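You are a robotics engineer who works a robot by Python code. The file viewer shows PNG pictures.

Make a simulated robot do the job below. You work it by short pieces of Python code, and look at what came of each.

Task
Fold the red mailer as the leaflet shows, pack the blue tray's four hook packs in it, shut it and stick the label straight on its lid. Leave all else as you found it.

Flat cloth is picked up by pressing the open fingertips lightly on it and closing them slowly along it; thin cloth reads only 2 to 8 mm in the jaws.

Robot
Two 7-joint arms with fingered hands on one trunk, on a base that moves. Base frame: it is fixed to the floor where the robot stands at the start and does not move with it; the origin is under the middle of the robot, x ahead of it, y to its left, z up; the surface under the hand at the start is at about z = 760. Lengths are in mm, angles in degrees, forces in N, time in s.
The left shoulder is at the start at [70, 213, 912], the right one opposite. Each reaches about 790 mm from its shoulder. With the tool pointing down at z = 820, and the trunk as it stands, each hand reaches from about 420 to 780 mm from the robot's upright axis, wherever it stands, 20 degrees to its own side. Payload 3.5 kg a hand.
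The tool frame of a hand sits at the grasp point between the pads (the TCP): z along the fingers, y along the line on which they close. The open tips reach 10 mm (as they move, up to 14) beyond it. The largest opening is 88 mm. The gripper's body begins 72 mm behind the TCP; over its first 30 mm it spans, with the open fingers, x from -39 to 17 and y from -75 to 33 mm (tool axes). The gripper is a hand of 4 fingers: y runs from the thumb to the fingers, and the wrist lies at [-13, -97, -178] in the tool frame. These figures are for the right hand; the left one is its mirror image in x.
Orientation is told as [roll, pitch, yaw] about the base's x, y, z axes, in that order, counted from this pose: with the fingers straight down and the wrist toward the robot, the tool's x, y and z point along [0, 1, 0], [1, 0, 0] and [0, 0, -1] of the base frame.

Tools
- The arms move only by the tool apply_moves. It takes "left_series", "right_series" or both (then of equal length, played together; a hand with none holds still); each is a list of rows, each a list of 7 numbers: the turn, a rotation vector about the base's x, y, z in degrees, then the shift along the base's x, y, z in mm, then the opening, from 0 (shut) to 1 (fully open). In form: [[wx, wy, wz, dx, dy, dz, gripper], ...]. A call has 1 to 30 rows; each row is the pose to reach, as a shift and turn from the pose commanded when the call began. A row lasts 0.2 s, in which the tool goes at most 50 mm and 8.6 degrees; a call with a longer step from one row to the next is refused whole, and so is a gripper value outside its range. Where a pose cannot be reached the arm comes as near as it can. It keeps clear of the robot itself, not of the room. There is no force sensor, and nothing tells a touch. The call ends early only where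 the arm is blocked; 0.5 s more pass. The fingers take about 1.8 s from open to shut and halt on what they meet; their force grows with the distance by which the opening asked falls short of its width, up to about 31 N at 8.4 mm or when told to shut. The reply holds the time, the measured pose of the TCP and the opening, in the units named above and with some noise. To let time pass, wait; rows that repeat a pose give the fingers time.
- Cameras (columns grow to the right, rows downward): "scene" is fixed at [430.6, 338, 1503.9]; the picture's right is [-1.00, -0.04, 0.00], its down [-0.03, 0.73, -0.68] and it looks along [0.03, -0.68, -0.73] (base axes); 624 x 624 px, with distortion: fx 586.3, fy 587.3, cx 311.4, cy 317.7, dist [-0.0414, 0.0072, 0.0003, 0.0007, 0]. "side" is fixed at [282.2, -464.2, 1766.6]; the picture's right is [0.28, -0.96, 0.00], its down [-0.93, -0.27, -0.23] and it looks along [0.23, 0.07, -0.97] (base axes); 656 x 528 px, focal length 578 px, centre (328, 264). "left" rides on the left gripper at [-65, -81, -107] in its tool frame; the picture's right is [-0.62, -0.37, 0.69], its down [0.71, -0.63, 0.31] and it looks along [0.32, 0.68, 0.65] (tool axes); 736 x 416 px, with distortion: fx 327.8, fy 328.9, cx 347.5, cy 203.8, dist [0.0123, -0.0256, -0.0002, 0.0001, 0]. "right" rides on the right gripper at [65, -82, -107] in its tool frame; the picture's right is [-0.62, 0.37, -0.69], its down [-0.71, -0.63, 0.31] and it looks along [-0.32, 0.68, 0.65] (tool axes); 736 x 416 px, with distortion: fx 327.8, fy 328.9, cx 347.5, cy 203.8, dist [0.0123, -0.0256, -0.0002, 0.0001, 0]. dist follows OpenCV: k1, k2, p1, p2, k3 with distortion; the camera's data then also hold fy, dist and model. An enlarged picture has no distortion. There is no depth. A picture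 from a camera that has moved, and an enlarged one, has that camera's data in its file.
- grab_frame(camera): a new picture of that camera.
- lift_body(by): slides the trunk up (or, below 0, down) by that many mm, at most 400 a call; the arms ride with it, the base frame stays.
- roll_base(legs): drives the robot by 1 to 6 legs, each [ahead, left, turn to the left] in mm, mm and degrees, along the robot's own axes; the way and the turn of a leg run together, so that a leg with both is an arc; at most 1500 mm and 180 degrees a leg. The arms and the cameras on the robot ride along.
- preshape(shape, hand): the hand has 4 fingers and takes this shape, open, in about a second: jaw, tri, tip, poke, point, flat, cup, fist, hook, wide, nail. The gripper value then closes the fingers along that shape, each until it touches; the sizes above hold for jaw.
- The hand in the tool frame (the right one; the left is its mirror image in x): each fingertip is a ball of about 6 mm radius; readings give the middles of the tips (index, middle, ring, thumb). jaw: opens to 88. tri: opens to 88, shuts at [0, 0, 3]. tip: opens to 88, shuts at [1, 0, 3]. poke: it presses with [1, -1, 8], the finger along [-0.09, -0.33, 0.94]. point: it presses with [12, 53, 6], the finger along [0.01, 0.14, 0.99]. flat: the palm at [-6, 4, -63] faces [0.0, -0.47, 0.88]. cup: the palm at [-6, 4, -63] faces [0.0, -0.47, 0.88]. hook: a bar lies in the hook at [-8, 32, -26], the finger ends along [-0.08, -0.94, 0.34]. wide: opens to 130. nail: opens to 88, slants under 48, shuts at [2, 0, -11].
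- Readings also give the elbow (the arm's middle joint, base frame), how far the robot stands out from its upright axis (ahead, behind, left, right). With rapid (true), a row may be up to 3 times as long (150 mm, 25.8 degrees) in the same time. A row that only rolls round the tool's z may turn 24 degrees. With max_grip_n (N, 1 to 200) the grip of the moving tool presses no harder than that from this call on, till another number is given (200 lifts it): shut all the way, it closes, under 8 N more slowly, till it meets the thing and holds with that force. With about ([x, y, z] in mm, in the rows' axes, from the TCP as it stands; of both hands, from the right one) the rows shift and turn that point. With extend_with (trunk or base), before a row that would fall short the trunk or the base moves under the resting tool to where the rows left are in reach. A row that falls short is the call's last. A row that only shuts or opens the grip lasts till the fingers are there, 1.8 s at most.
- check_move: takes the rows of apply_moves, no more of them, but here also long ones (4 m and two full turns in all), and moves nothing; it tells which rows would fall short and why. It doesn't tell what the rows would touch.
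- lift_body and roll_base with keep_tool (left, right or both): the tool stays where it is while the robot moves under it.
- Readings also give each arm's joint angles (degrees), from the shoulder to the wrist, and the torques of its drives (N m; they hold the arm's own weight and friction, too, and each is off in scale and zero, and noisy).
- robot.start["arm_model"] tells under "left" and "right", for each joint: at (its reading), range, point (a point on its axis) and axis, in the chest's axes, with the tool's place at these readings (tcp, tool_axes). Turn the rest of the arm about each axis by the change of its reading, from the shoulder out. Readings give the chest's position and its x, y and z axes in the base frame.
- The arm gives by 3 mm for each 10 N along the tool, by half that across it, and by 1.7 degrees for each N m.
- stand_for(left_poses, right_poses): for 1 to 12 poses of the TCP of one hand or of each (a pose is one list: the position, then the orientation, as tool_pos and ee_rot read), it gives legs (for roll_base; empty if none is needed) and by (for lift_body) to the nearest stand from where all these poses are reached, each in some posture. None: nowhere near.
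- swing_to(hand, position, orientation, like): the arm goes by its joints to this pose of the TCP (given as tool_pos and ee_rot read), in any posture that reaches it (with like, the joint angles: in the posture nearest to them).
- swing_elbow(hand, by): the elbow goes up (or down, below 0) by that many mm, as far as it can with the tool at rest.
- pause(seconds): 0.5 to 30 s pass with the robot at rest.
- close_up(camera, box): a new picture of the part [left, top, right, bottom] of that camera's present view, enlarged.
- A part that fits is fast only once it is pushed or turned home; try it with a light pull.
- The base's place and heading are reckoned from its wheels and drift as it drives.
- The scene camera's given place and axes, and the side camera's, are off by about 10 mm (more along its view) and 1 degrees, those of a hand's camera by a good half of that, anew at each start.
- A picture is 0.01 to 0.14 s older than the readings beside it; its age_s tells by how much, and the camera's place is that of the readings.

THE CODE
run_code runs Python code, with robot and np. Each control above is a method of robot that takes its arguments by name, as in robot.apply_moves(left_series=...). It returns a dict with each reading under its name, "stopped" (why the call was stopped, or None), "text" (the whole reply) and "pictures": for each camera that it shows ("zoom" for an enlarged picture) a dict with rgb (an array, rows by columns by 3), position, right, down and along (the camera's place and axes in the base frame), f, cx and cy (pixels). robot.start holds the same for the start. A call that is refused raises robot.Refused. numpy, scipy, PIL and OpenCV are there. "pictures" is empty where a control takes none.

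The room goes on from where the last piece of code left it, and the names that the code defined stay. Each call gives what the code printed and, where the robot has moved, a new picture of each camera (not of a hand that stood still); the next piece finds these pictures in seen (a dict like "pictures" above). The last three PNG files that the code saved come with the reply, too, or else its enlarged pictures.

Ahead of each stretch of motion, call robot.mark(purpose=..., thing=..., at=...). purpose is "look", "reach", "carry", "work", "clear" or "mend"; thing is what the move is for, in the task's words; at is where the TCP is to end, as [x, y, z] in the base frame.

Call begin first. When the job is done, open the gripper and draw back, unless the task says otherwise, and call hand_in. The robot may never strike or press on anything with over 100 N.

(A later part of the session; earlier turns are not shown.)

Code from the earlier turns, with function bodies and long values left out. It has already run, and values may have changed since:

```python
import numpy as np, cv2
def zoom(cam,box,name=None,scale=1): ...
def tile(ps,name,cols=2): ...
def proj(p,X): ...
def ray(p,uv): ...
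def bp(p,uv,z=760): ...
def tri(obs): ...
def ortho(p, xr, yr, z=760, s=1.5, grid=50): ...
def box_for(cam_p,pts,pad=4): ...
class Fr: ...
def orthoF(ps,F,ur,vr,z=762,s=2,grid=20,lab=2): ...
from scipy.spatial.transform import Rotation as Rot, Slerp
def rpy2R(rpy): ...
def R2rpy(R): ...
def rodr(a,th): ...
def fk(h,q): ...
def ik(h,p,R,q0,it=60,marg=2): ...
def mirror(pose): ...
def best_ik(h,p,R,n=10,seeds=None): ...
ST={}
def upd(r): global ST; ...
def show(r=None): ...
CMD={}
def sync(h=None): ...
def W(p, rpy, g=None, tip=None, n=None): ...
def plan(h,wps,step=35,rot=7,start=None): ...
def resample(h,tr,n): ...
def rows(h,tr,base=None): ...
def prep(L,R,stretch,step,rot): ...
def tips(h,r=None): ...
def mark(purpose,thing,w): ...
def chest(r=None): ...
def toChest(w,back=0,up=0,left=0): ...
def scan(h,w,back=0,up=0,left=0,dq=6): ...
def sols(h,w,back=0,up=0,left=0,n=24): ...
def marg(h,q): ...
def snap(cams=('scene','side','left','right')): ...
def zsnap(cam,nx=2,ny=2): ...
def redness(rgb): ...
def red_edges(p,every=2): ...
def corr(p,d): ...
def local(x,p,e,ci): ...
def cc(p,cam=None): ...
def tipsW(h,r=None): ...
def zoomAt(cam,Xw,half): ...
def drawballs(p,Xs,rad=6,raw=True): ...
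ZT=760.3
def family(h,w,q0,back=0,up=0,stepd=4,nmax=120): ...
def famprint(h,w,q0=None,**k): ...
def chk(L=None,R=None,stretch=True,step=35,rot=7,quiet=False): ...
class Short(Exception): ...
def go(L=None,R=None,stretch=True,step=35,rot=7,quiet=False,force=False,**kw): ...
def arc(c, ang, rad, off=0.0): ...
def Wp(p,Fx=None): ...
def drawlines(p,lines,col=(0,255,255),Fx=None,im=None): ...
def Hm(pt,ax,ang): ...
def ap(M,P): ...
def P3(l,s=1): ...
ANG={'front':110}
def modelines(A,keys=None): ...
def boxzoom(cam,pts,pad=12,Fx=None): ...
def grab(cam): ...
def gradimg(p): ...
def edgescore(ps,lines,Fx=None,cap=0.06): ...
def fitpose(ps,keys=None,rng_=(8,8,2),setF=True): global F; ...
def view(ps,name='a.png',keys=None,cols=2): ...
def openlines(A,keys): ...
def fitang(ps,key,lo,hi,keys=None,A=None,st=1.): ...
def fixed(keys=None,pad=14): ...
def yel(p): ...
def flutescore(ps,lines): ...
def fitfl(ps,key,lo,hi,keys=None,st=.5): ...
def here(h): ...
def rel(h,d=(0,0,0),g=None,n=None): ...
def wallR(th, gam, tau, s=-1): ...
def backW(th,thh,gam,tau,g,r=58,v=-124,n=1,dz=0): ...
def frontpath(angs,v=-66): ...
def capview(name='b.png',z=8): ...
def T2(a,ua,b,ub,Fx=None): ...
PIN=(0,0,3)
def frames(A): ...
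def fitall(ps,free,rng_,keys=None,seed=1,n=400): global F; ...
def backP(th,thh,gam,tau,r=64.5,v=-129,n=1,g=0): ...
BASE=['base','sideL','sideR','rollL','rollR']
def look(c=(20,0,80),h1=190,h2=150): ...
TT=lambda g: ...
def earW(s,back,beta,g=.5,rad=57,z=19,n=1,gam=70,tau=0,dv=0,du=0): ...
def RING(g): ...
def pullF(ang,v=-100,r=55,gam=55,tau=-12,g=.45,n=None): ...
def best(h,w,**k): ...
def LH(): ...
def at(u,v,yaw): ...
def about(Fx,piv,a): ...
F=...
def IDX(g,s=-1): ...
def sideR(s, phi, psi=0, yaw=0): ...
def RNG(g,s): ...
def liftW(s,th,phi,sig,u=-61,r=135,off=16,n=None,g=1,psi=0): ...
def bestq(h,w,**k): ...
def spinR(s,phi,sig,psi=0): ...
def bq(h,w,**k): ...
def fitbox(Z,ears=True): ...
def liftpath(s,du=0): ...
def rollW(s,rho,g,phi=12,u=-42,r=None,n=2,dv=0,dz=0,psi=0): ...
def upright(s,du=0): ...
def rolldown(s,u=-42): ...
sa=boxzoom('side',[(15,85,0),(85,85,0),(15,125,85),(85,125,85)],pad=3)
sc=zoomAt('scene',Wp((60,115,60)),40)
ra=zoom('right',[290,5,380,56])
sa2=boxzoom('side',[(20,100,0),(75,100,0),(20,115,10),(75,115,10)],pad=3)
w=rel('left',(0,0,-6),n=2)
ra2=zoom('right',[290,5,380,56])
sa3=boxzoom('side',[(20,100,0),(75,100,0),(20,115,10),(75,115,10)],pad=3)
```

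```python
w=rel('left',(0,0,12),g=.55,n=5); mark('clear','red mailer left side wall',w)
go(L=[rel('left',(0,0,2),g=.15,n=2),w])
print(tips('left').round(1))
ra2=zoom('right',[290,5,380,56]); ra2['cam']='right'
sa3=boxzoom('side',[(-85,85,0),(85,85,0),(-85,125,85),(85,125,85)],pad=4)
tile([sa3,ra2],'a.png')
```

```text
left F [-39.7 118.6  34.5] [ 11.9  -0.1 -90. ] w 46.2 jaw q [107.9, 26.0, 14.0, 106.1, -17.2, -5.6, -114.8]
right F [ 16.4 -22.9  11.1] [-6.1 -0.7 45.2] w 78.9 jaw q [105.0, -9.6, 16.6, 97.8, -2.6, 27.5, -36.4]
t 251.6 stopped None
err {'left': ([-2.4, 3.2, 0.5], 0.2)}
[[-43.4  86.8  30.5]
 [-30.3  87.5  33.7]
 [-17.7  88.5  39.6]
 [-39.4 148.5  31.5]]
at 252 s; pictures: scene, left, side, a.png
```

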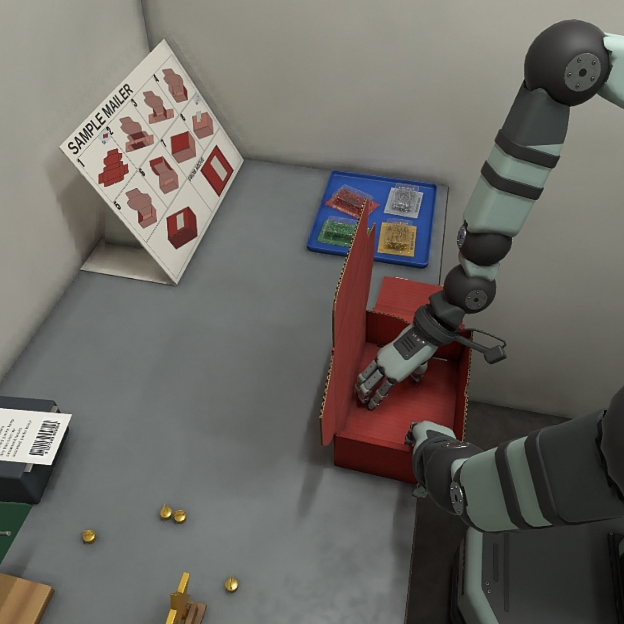

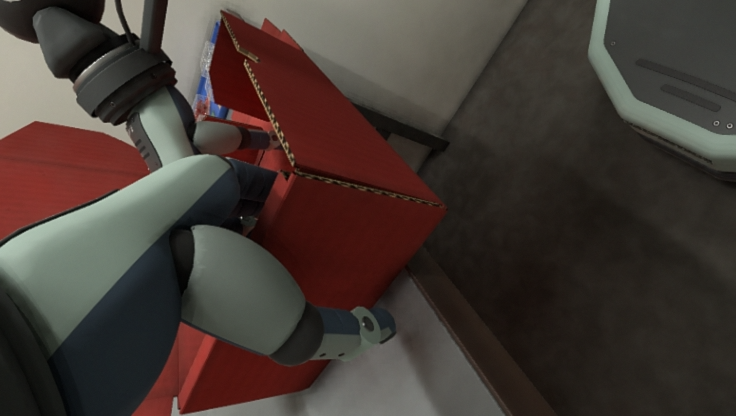

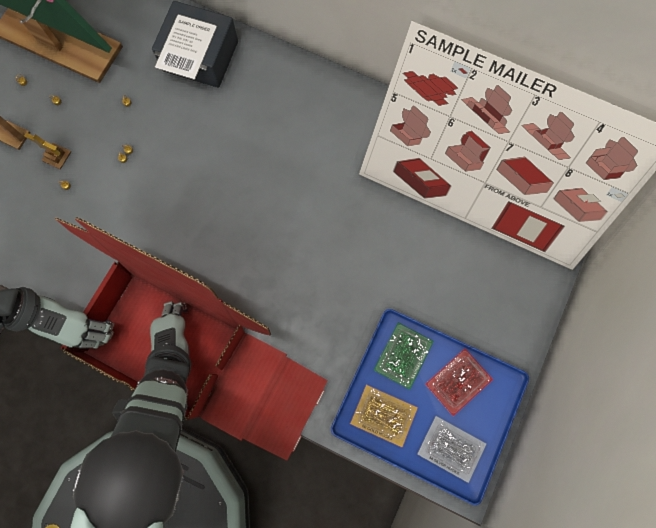

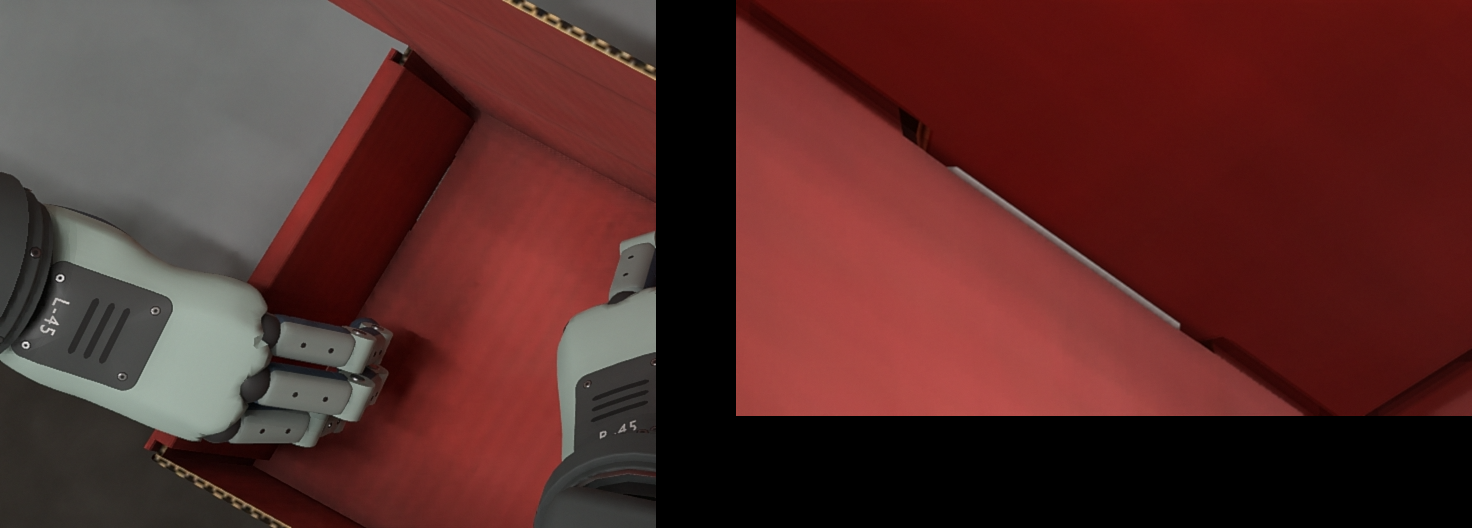

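```python
s=-1
ANG.update(sideL=90,rollL=180)
Rw=[W((8,-35,55),(-4,0,47),.95,n=2),W((0,-65,112),(0,0,52),1,n=2),W((-55,-190,115),spinR(s,25,25),1,n=5),W((-90,-250,10),spinR(s,44,10),1,tip=RNG(1,s),n=5),W((-86,-253,-30),spinR(s,46,5),1,tip=RNG(1,s),n=2),W((-58,-253,-33),spinR(s,46,5),1,tip=RNG(1,s),n=2)]
Lw=[W((-35,115,104),sideR(1,8),.7,n=3),W((5,38,100),(6,0,-48),.9,n=7),W((12,28,22),(6,0,-45),.9,n=4),W((12,28,3),(6,0,-45),.9,n=3)]
chk(L=Lw,R=Rw,stretch=False)
PR=liftpath(-1,3)[:4]+upright(-1)
chk(R=Rw+PR,stretch=False)
T,n=prep(Lw,Rw,False,35,7)
for h in T:
    print(h,[round(np.degrees(Rot.from_matrix(b[1]@a[1].T).magnitude()),1) for a,b in zip(T[h][:-1],T[h][1:])],[round(np.linalg.norm(b[0]-a[0])) for a,b in zip(T[h][:-1],T[h][1:])])
for p,R,g in T['right']:
    tp=F.l(np.array([IDX(g,s),RNG(g,s),TT(g)])@R.T+p)-[0,0,ZT]; print(tp.round(0).tolist())
```

```text
18 rows: every row is in reach
34 rows: every row is in reach
left [np.float64(1.3), np.float64(1.3), np.float64(6.0), np.float64(6.0), np.float64(6.0), np.float64(6.0), np.float64(6.0), np.float64(6.0), np.float64(6.0), np.float64(0.7), np.float64(0.8), np.float64(0.8), np.float64(0.8), np.float64(0.0), np.float64(0.0), np.float64(0.0), np.float64(0.0)] [23, 23, 12, 12, 12, 12, 12, 12, 12, 20, 20, 20, 20, 6, 6, 6, 0]
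right [np.float64(1.3), np.float64(3.2), np.float64(3.2), np.float64(5.6), np.float64(5.6), np.float64(5.6), np.float64(5.6), np.float64(5.6), np.float64(4.8), np.float64(4.8), np.float64(4.8), np.float64(4.8), np.float64(4.8), np.float64(2.7), np.float64(2.7), np.float64(0.0), np.float64(0.0)] [26, 32, 32, 27, 27, 27, 27, 27, 36, 35, 35, 35, 34, 20, 19, 14, 14]
[[39.0, 5.0, 26.0], [59.0, -14.0, 31.0], [-23.0, -66.0, 27.0]]
[[37.0, 3.0, 52.0], [57.0, -16.0, 57.0], [-25.0, -70.0, 53.0]]
[[32.0, -10.0, 80.0], [53.0, -28.0, 84.0], [-28.0, -88.0, 82.0]]
[[27.0, -23.0, 109.0], [49.0, -40.0, 112.0], [-31.0, -105.0, 110.0]]
[[14.0, -46.0, 111.0], [37.0, -63.0, 117.0], [-40.0, -131.0, 108.0]]
[[1.0, -70.0, 114.0], [24.0, -85.0, 121.0], [-49.0, -157.0, 107.0]]
[[-12.0, -94.0, 116.0], [11.0, -108.0, 125.0], [-57.0, -184.0, 106.0]]
[[-25.0, -118.0, 118.0], [-3.0, -131.0, 129.0], [-65.0, -210.0, 105.0]]
[[-39.0, -143.0, 119.0], [-17.0, -154.0, 133.0], [-73.0, -236.0, 104.0]]
[[-53.0, -163.0, 93.0], [-32.0, -174.0, 108.0], [-83.0, -258.0, 79.0]]
[[-67.0, -184.0, 67.0], [-46.0, -193.0, 84.0], [-91.0, -280.0, 53.0]]
[[-81.0, -204.0, 41.0], [-61.0, -212.0, 59.0], [-100.0, -302.0, 29.0]]
[[-94.0, -225.0, 15.0], [-75.0, -231.0, 35.0], [-109.0, -324.0, 4.0]]
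[[-108.0, -245.0, -11.0], [-90.0, -250.0, 10.0], [-117.0, -345.0, -19.0]]
[[-106.0, -248.0, -32.0], [-88.0, -251.0, -10.0], [-112.0, -348.0, -37.0]]
[[-103.0, -251.0, -52.0], [-86.0, -253.0, -30.0], [-107.0, -351.0, -54.0]]
[[-89.0, -251.0, -54.0], [-72.0, -253.0, -32.0], [-93.0, -351.0, -56.0]]
[[-75.0, -251.0, -55.0], [-58.0, -253.0, -33.0], [-79.0, -351.0, -57.0]]
at 252 s; pictures: scene, side
```

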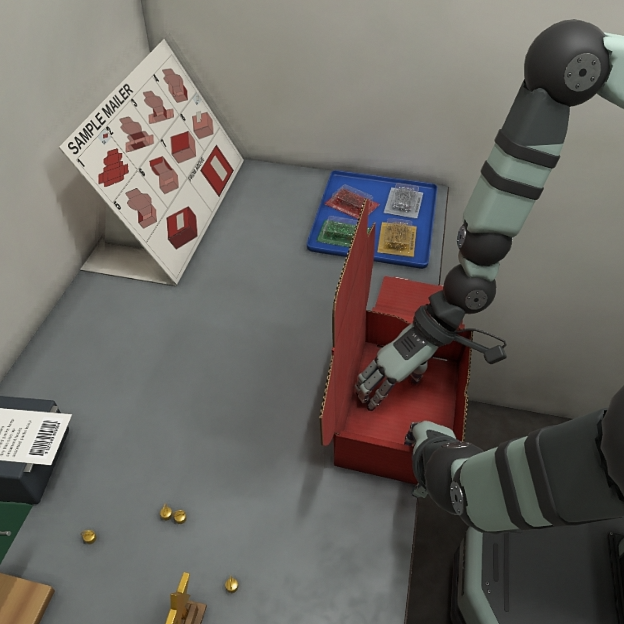

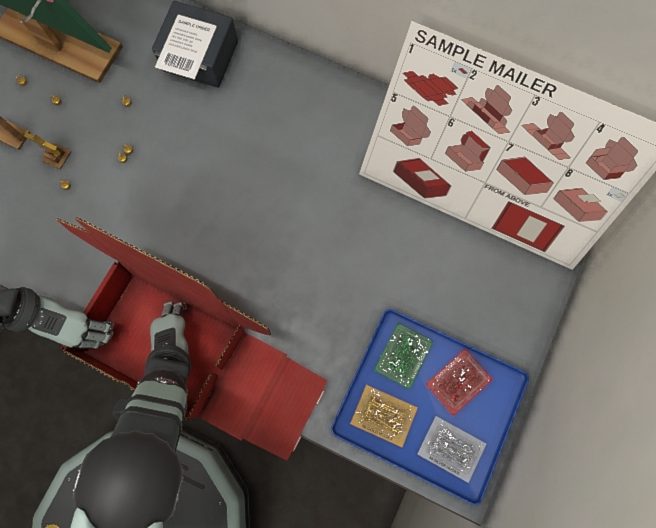

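```python
mark('reach','red mailer right side wall',Rw[-1]); go(L=Lw,R=Rw,stretch=False)
Z=look(); fitall(Z,['u','v','yaw'],[5,5,3],BASE,n=150)
for k in ('feR','beR'): fitfl(Z,k,75,115)
view(Z,keys=BASE+['front','feR','back','beR'])
print(tips('left').round(1),tips('right').round(1))
tile([boxzoom('side',[(-85,85,0),(85,85,0),(-85,125,85),(85,125,85)],pad=4)],'b.png',1)
```

```text
left F [13.5 27.  10.3] [  6.   -1.  -44.6] w 78.6 jaw q [99.4, 9.9, 28.1, 99.8, 0.5, 26.0, -60.4]
right F [ -75.9 -300.1  -54.4] [-45.9  -3.6  86.6] w 86.9 jaw q [71.3, 46.1, 5.5, 92.5, -67.8, 7.5, -160.3]
t 255.7 stopped None
err {'left': ([1.5, -1.0, 7.3], 1.1), 'right': ([1.0, 0.7, -1.8], 0.1)}
{} score 1172 table frame [-117.8   20.6] -1.79
feR 93.5 flute peaks [(93.5, 24), (103.5, 17), (77.0, 15)] median 17
beR 92.0 flute peaks [(92.0, 22), (100.5, 16), (75.5, 15)] median 15
[[ 42.7  -6.6   7. ]
 [ 51.4   4.4   9.1]
 [ 62.3  12.2  12.7]
 [-18.7  61.8   7.6]] [[ -76.5 -249.9  -57.2]
 [ -65.9 -248.9  -45.8]
 [ -59.2 -248.7  -34.6]
 [ -80.  -348.9  -58.8]]
at 256 s; pictures: scene, right, left, side, a.png, b.png
```

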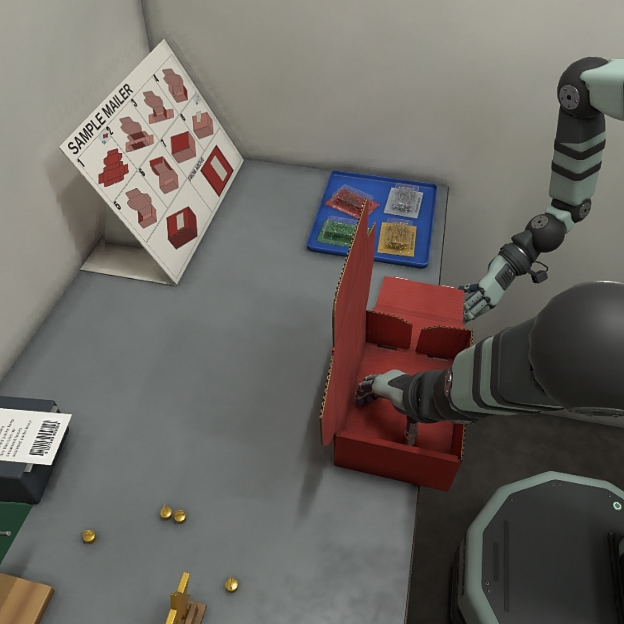

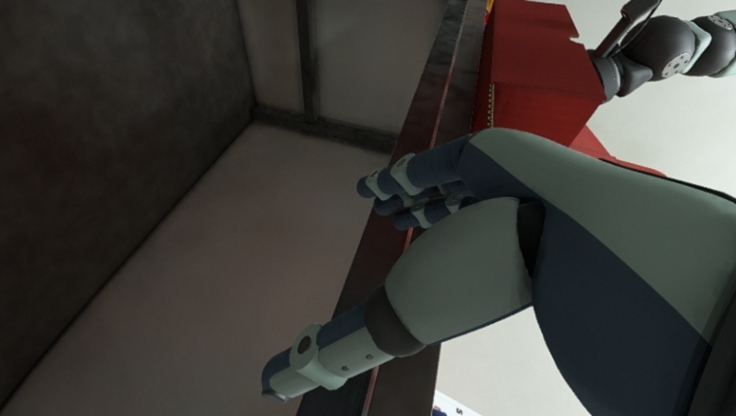

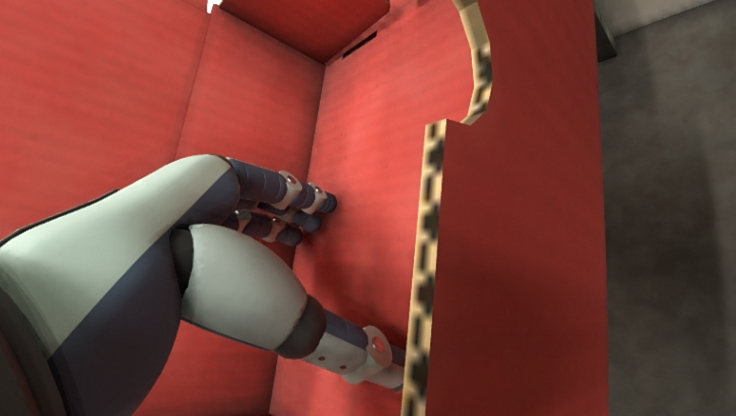

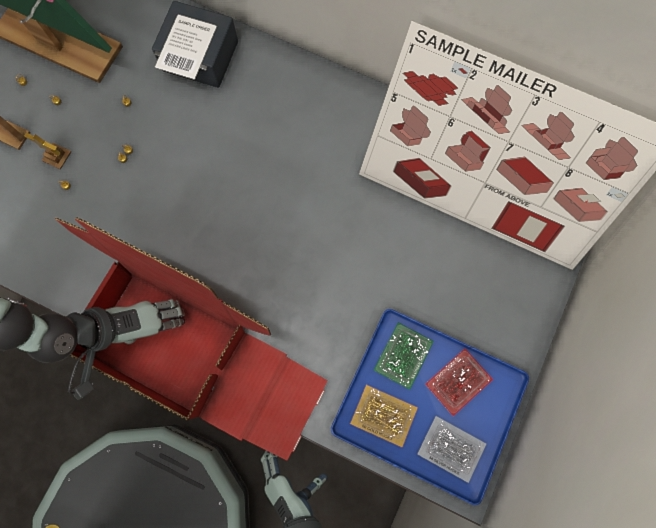

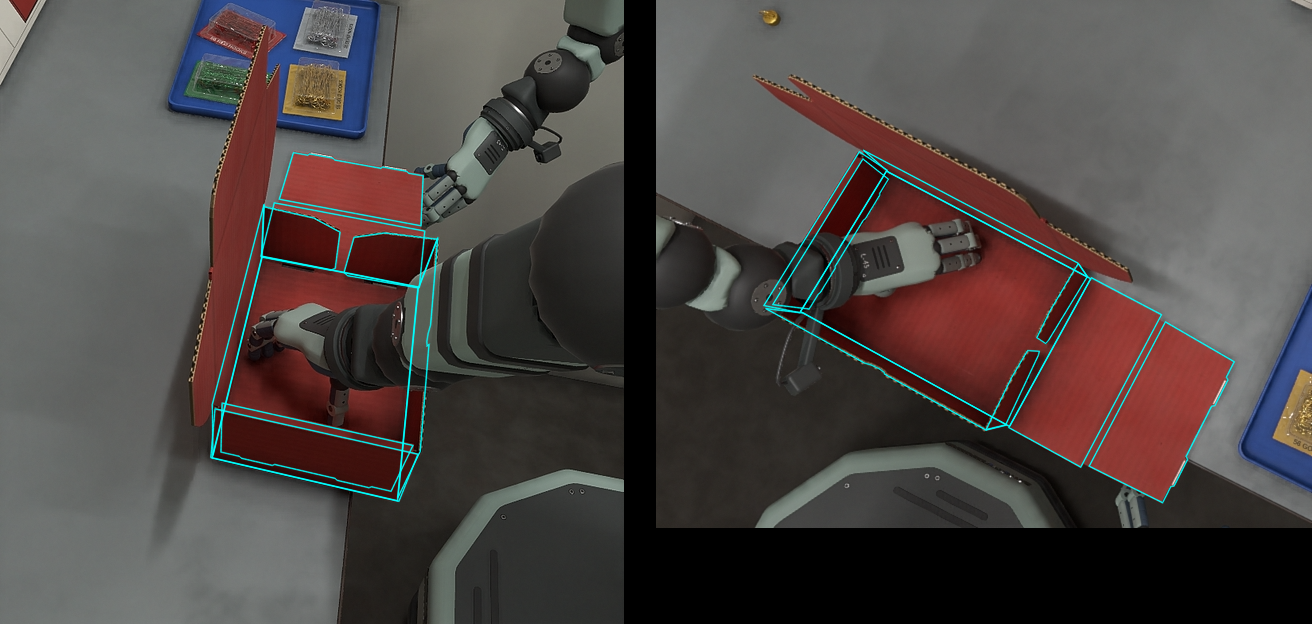

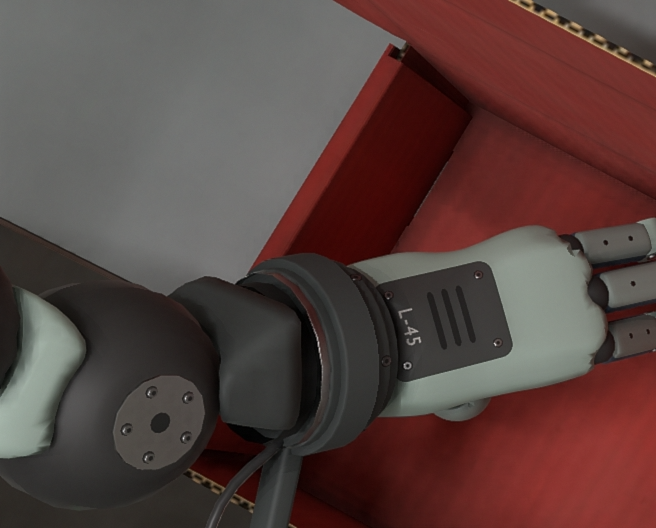

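```python
s=-1
P=[liftW(s,th,phi,sig,off=o,u=u,n=n) for th,phi,sig,o,u,n in ((0,46,5,24,-58,1),(15,46,4,23,-58,2),(30,45,2,21,-58,2),(45,43,0,18,-57,2))]
ws=P+upright(s,-2)+[rollW(s,r,1,dv=-1,dz=2,u=-38) for r in (40,62,85,108)]
mark('work','red mailer right side wall',ws[-1]); go(R=ws)
Z=look(); ANG.update(sideR=88,rollR=105); fitall(Z,['u','v','yaw','sideR','rollR'],[5,5,4,12,20],BASE,n=200); view(Z,keys=BASE+['front','back'])
print(tips('right').round(1))
```

```text
left F [16.1 27.3 11.4] [  5.8  -0.2 -45. ] w 77.6 jaw q [99.9, 9.5, 28.6, 99.6, 2.0, 24.9, -59.3]
right F [ -35.2 -110.7   78.4] [-11.7  -0.1  90. ] w 87.9 jaw q [117.5, 4.6, -0.6, 112.4, -36.1, 3.7, -96.5]
t 260.7 stopped None
err {'right': ([-1.5, 0.1, -2.2], 0.3)}
{'sideR': np.float64(89.8), 'rollR': np.float64(106.8)} score 1072 table frame [-117.2   20.7] -1.76
[[ -39.8  -60.3   74.9]
 [ -26.2  -59.8   76.8]
 [ -13.8  -59.4   83.6]
 [ -35.8 -161.2   77.2]]
at 261 s; pictures: scene, right, side, a.png
```

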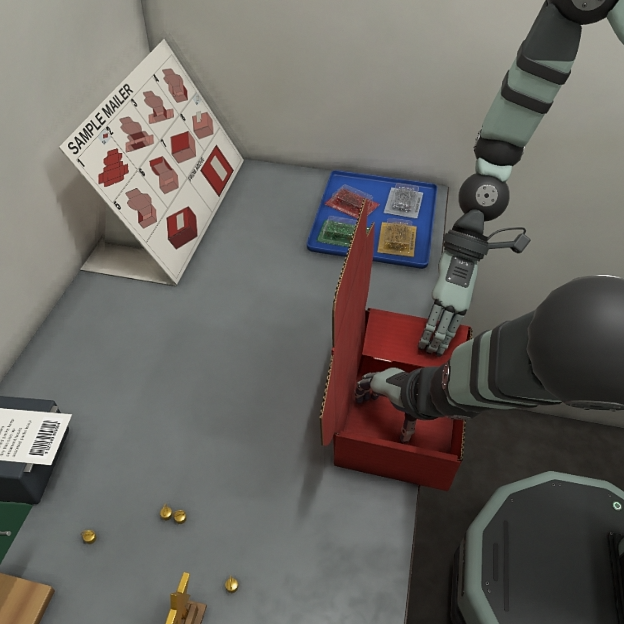

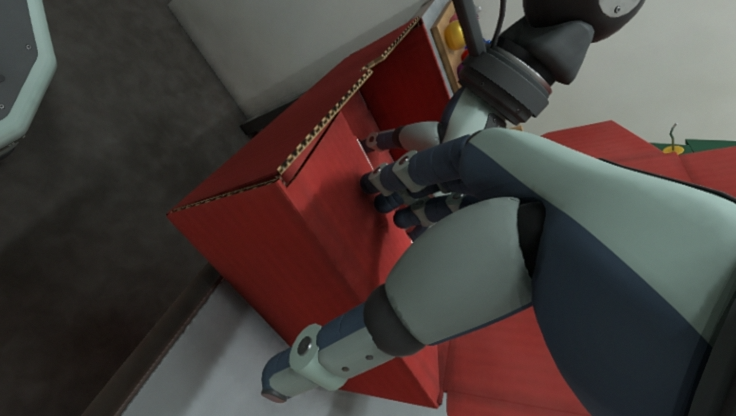

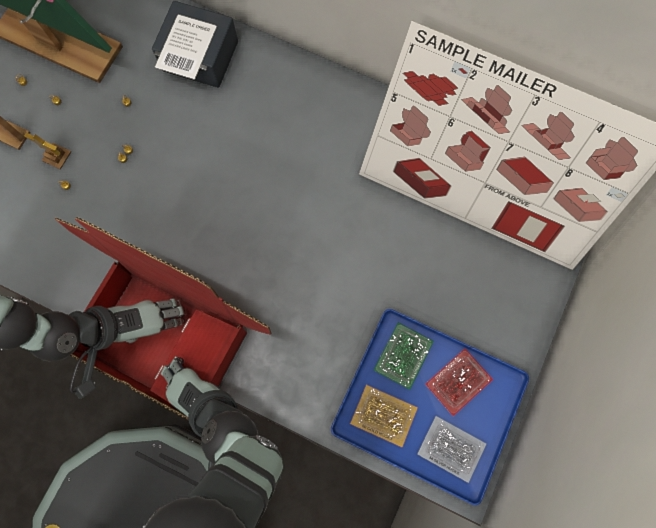

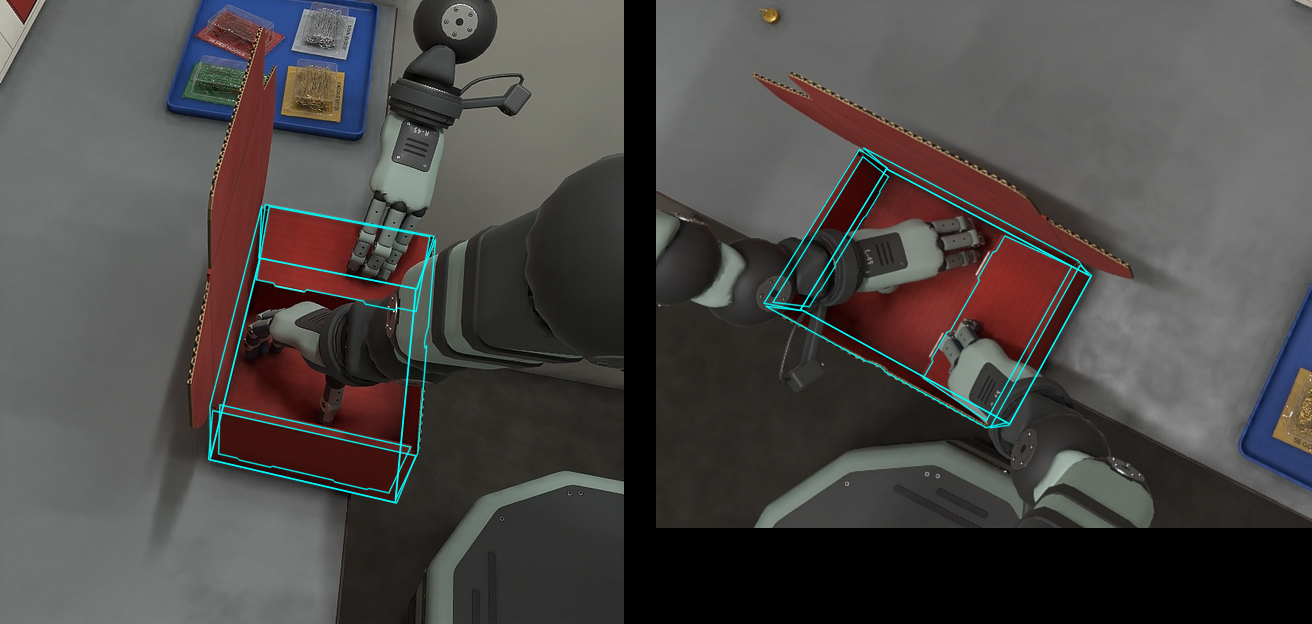

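```python
ws=rolldown(-1,u=-36)+[W((-31,-114.5,35),sideR(-1,12),0,n=1)]; mark('work','red mailer right inner panel',ws[-1]); go(R=ws,quiet=True,max_grip_n=200)
print(tips('right').round(1),ST['right_width'])
upd(robot.pause(seconds=2)); print(tips('right').round(1),ST['right_width'])
a=boxzoom('scene',[(-85,-85,0),(85,-85,0),(-85,-125,85),(85,-125,85)],pad=4); b=zoom('left',[290,0,440,85]); b['cam']='left'
tile([a,b],'a.png')
```

```text
[[ -37.6  -91.9   34.3]
 [ -24.   -91.8   36.4]
 [ -10.5  -93.7   41.9]
 [ -33.1 -124.    36.7]] 24.5
[[ -34.8  -92.6   34. ]
 [ -22.3  -93.    37.4]
 [  -9.6  -93.4   41.9]
 [ -31.3 -122.4   36.3]] 21.3
at 266 s; pictures: scene, right, side, a.png
```

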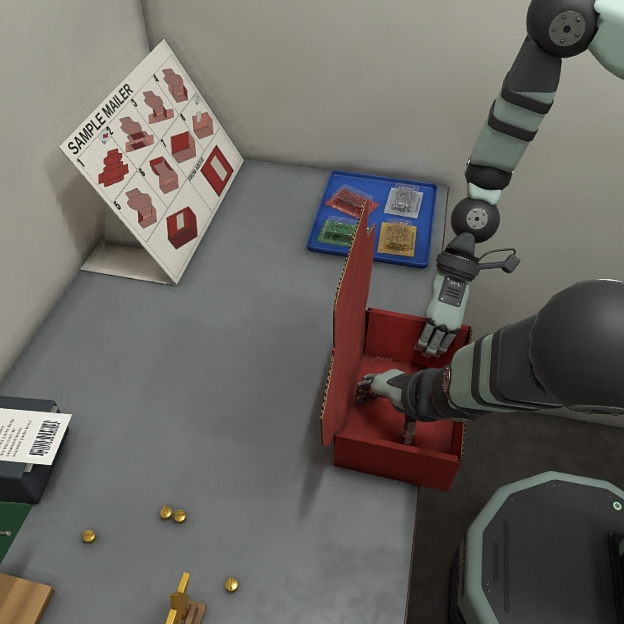

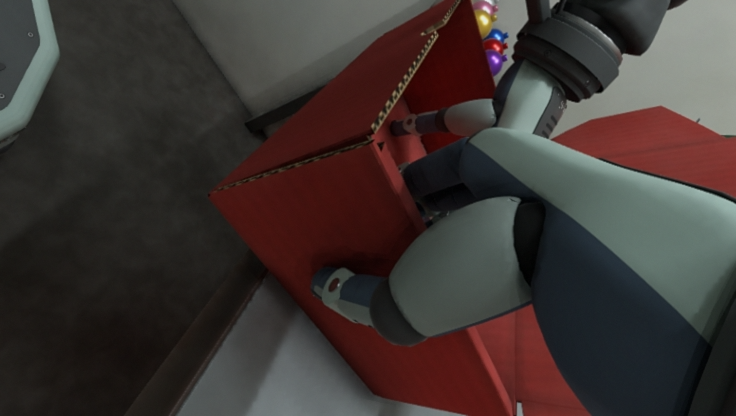

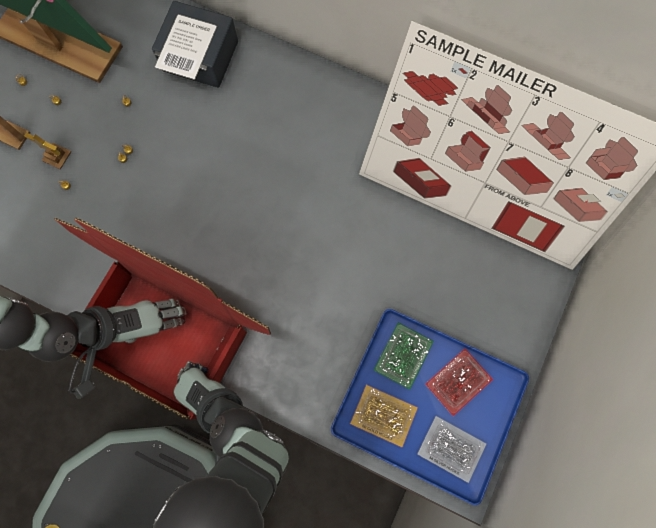

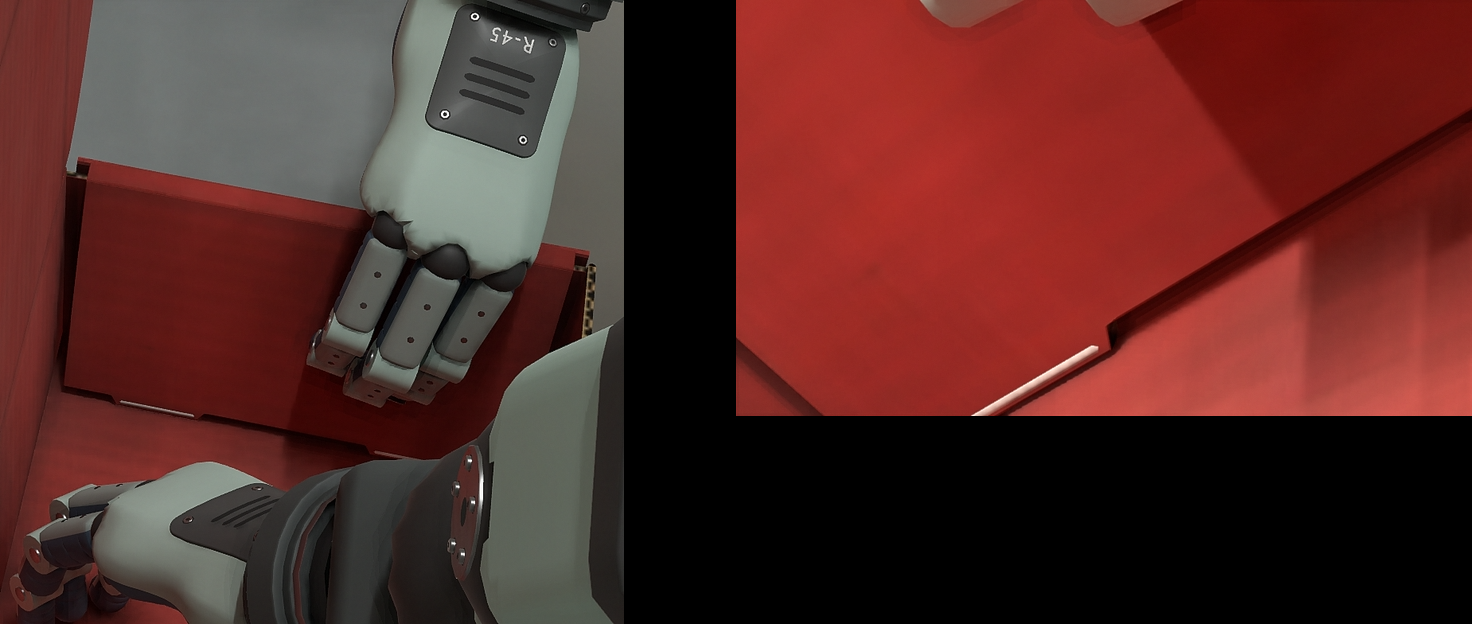

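```python
r=robot.check_move(right_series=[[0,0,0,0,0,0,0]]); print(r['text'])
tt=np.array(eval(r['text'].split('(base frame): ')[1])); gap=np.linalg.norm(tt[0]-tt[3]); print(gap)
if gap>24:
    w=rel('right',(0,-1.5,4),g=0,n=4); mark('work','red mailer right inner panel tabs',w); go(R=[w])
print(tips('right').round(1),ST['right_width'])
a=boxzoom('scene',[(-85,-85,0),(85,-85,0),(-85,-125,85),(85,-125,85)],pad=4); b=zoom('left',[290,10,440,95]); b['cam']='left'
tile([a,b],'a.png')
```

```text
every row is in reach
right fingertips at the last pose, as now bent (base frame): [[250.0, -252.0, 790.0], [263.0, -254.0, 793.0], [276.0, -258.0, 798.0], [248.0, -282.0, 793.0]]
30.215889859476256
left F [13.8 28.  10.7] [  6.   -0.4 -45.1] w 78.7 jaw q [99.8, 9.7, 28.4, 99.8, 1.5, 25.4, -59.8]
right F [ -32.3 -115.3   35.8] [-11.7   0.   89.9] w 13.7 jaw q [109.3, 5.2, -0.8, 106.1, -36.7, 4.9, -98.0]
t 267.1 stopped None
err {'right': ([-1.3, 0.7, -3.2], 0.3)}
[[ -36.8 -105.1   31.9]
 [ -24.1 -104.4   36.6]
 [  -9.4 -103.4   40.6]
 [ -32.6 -120.3   36.7]] 13.7
at 267 s; pictures: scene, right, side, a.png
```

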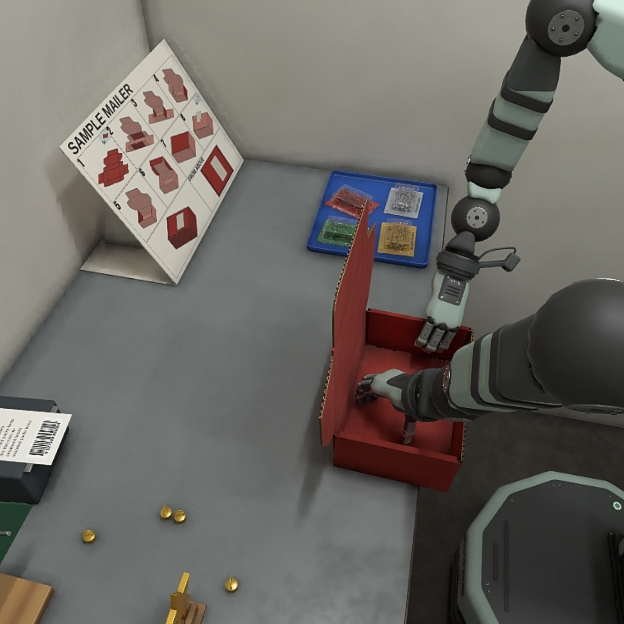

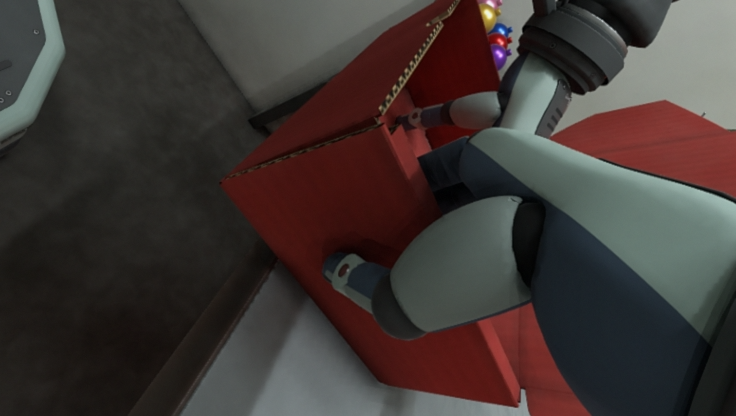

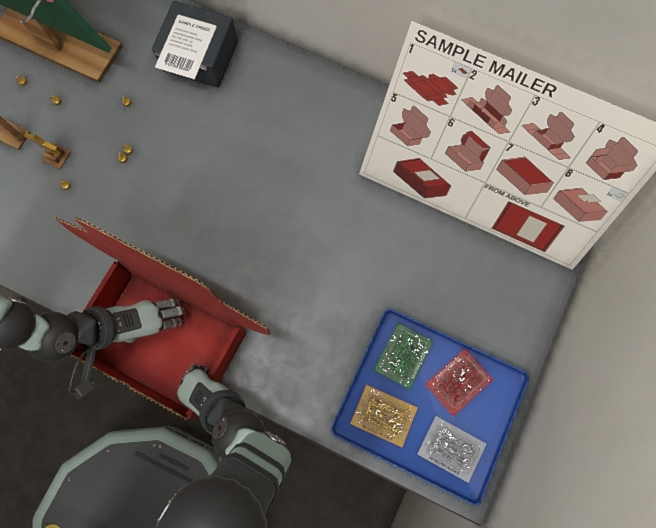

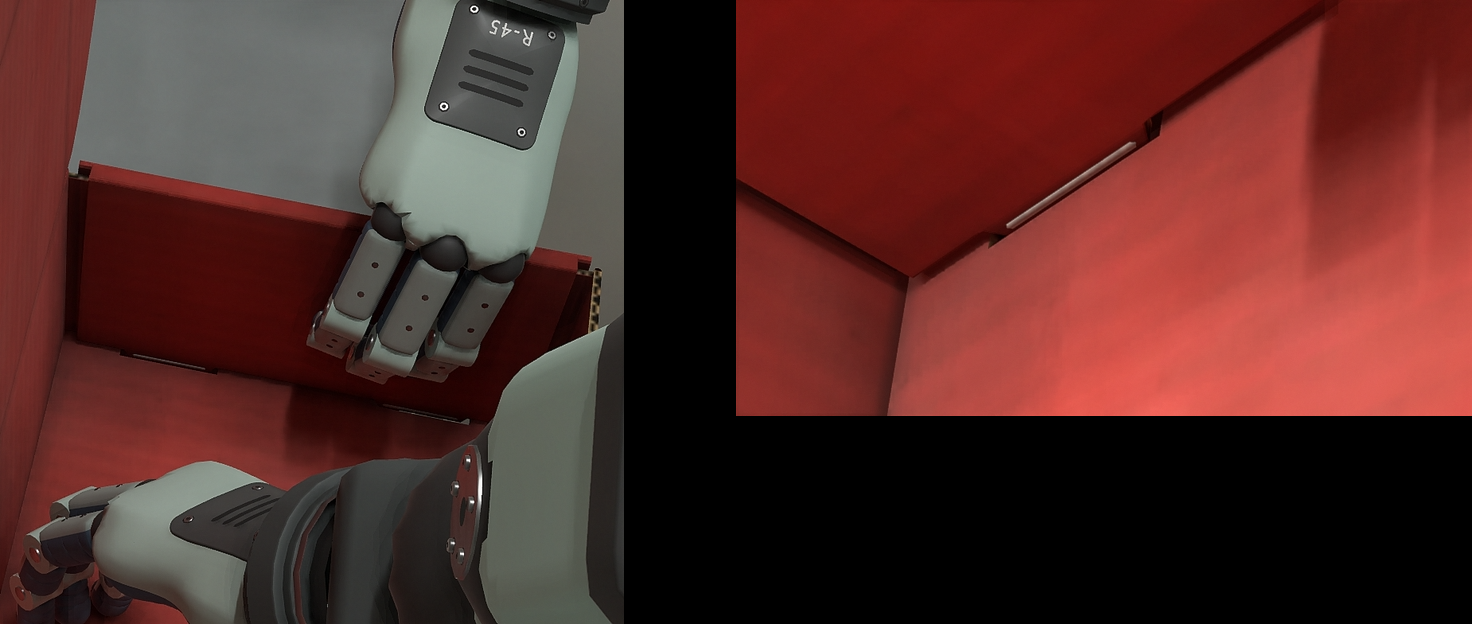

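```python
b0=zoom('left',[330,25,420,76]); b0['cam']='left'
w=rel('right',(0,0,-13),g=0,n=4); mark('work','red mailer right inner panel tabs',w); go(R=[w])
a=boxzoom('scene',[(-85,-100,0),(85,-100,0),(-85,-115,30),(85,-115,30)],pad=4); b=zoom('left',[330,25,420,76]); b['cam']='left'
lf=zoom('side',[420,80,600,225])
tile([b0,b,a,lf],'a.png')
```

```text
left F [13.7 27.7 10.6] [  6.2  -0.5 -45.1] w 79.7 jaw q [99.5, 9.5, 28.3, 99.2, 1.4, 25.2, -59.8]
right F [ -31.  -114.    34.5] [-12.3  -0.3  90.1] w 11.0 jaw q [108.4, 5.2, -0.7, 105.1, -37.2, 4.9, -98.4]
t 268.2 stopped None
err {'right': ([0.0, 2.0, 8.5], 0.4)}
at 268 s; pictures: scene, side, a.png
```

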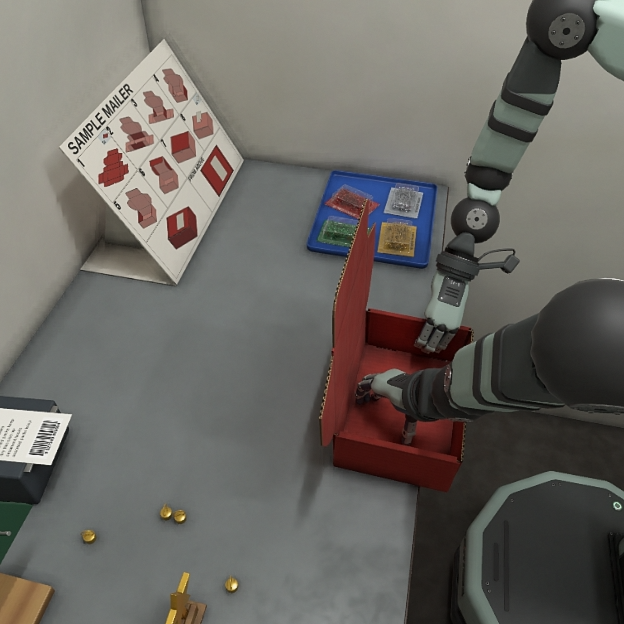

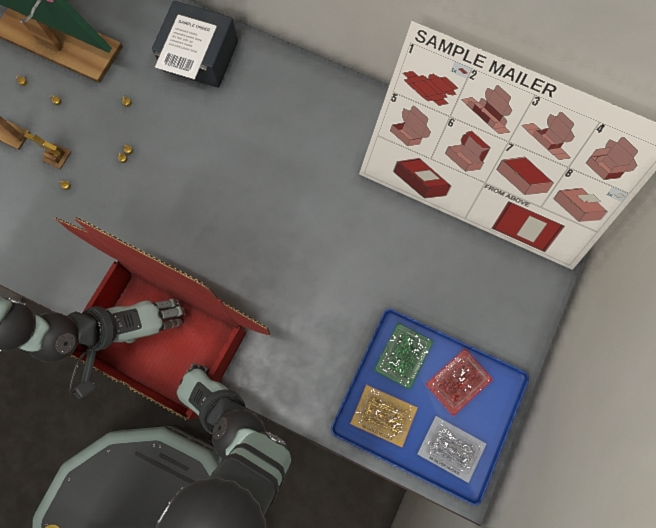

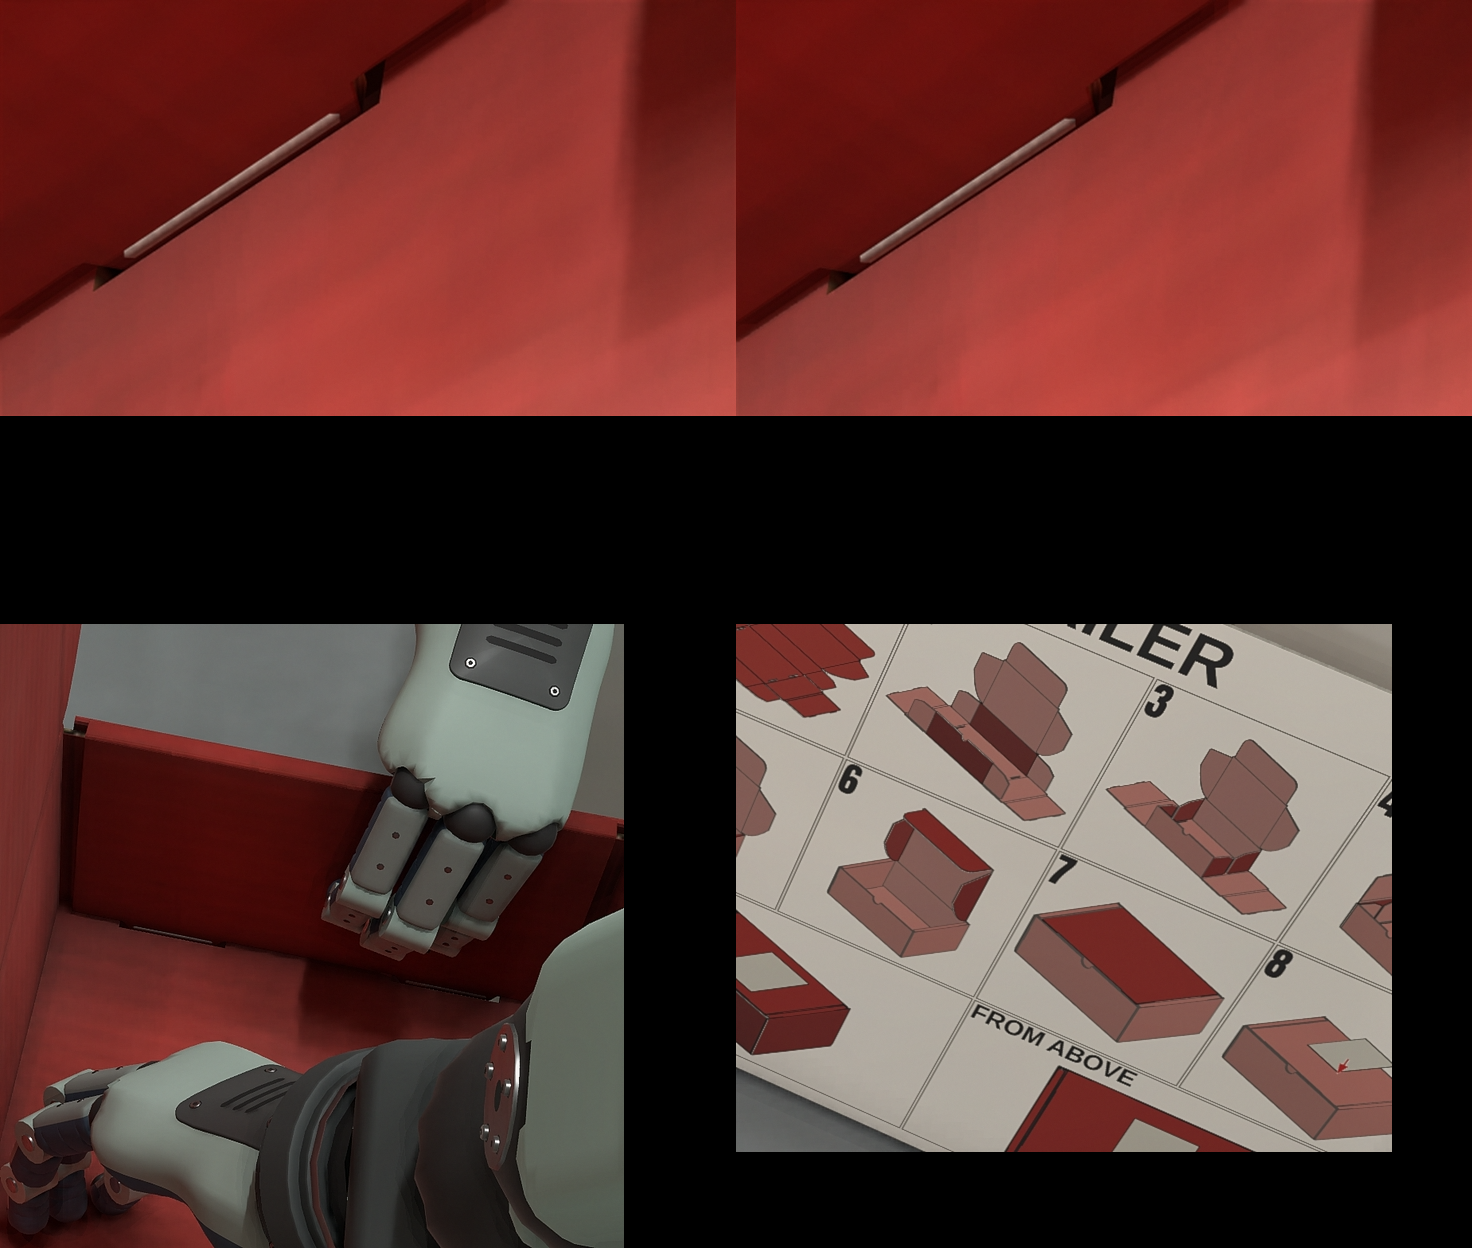

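```python
def Rz(a): return Rot.from_euler('z',a,degrees=True).as_matrix()
def wingW(s,beta,th,gam=10,g=0,r=57,z=175,ul=86,n=None,off=0):
    b=np.radians(beta)
    return W((ul-r*np.sin(b)+off*np.cos(b),s*(107.5+r*np.cos(b)+off*np.sin(b)),z),Rz(s*th)@wallR(90,gam,0,s),g,tip=PIN,n=n)
def tuckW(beta,pitch,v=0,g=0,r=60,lean=0,n=None,yaw=0):
    l=np.radians(lean); b=np.radians(beta+lean); c=np.array([84-154*np.sin(l),79.5+154*np.cos(l)])
    return W((c[0]-r*np.sin(b),v,c[1]+r*np.cos(b)),(0,pitch,yaw),g,tip=PIN,n=n)
F0=F
for pose in [(-65,15,0),(-35,15,0),(-5,15,0)]:
    F=at(*pose); print(pose)
    for gam in (0,15):
        print('  wing',gam,[[bq(h,wingW(s,b,t,gam)) for b,t in ((0,10),(45,40),(97,60))] for s,h in ((1,'left'),(-1,'right'))])
    print('  tuck',[[bq(h,tuckW(b,p,v=s*30,lean=l)) for b,p,l in ((0,-10,0),(50,-50,5),(100,-80,10))] for s,h in ((1,'left'),(-1,'right'))])
    print('  place',[bq('right',W((u,v,20),(0,0,y))) for u,v in ((35,50),(-35,50),(-35,-50)) for y in (0,90)])
F=F0
```

```text
(-65, 15, 0)
  wing 0 [[' 55', ' 24', '  4'], [' 27', ' 12', ' 12']]
  wing 15 [[' 61', ' 33', ' 22'], [' 43', ' 29', ' 22']]
  tuck [[' 29', ' 19', '  -'], [' 19', '  -', '  -']]
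  place ['  2', ' 16', '  2', ' 24', ' 12', ' 36']
(-35, 15, 0)
  wing 0 [[' 55', ' 29', '  2'], [' 29', ' 18', ' 18']]
  wing 15 [[' 63', ' 40', ' 28'], [' 43', ' 37', ' 27']]
  tuck [[' 26', ' 25', '  -'], [' 17', '  -', '  -']]
  place ['  2', '  -', '  2', ' 21', ' 13', ' 33']
(-5, 15, 0)
  wing 0 [[' 49', ' 39', '  6'], [' 31', ' 24', ' 24']]
  wing 15 [[' 60', ' 46', ' 36'], [' 44', ' 43', ' 35']]
  tuck [[' 27', ' 31', '  -'], [' 15', '  2', '  -']]
  place ['  2', '  -', '  2', ' 17', ' 14', ' 30']
at 268 s; pictures: none, as the robot has not moved
```

```python
F0=F; F1=at(-35,5,0)
pR,RR,_=CMD['right']; loc=F0.l(pR)+[0,0,9.0]; Rloc=F0.R.T@RR
def inF(Fx,g,n): return dict(p=Fx.w(loc),R=Fx.R@Rloc,g=g,n=n,tip=None)
Rw=[inF(F0,0,2),inF(F0,0,2),inF(F1,0,6),inF(F1,.5,5)]
Lw=[W((12,30,40),(6,0,-45),.8,n=2),W((8,45,112),(0,0,-40),.7,n=2)]
F=F1
Lw+=[W((-40,165,160),Rz(-15)@wallR(90,52,0,1),.55,n=6),W((0,215,175),Rz(0)@wallR(90,25,0,1),.45,n=5)]
mark('carry','red mailer',Rw[2])
try: go(L=Lw,R=Rw,stretch=False)
except Short: F=F0; raise
ANG.update(sideR=90,rollR=180)
Z=look(c=(30,0,140),h1=200,h2=150); fitall(Z,['u','v','yaw'],[8,8,4],BASE+['front'],n=250)
fitall(Z,['back','lid','tuck','wingL','wingR'],[3,4,4,5,5],['back','lid','tuck','wingL','wingR'],n=200)
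view(Z)
a=boxzoom('scene',[(-85,-100,0),(85,-100,0),(-85,-115,30),(85,-115,30)],pad=4); b=boxzoom('side',[(-85,100,0),(85,100,0),(-85,115,30),(85,115,30)],pad=4); tile([a,b],'b.png')
```

```text
left F [ -1.5 215.3 174.2] [-65.    0.2  -0.2] w 39.8 jaw q [98.5, 59.5, 37.1, 90.9, -26.0, -19.5, -18.9]
right F [ -33.  -111.9   35.2] [-11.6   0.2  90. ] w 43.5 jaw q [104.2, 6.8, 0.0, 83.4, -37.1, -11.3, -90.2]
t 272.4 stopped None
err {'left': ([-1.5, 0.3, -0.8], 0.3), 'right': ([-2.0, 4.1, 0.2], 0.4)}
{} score 1683 table frame [-32.1   5.9] -1.71
{'back': np.float64(87.0), 'lid': np.float64(0.4), 'tuck': np.float64(-0.3), 'wingL': np.float64(1.4), 'wingR': np.float64(0.5)} score 1090 table frame [-32.1   5.9] -1.71
at 272 s; pictures: scene, right, left, side, a.png, b.png
```

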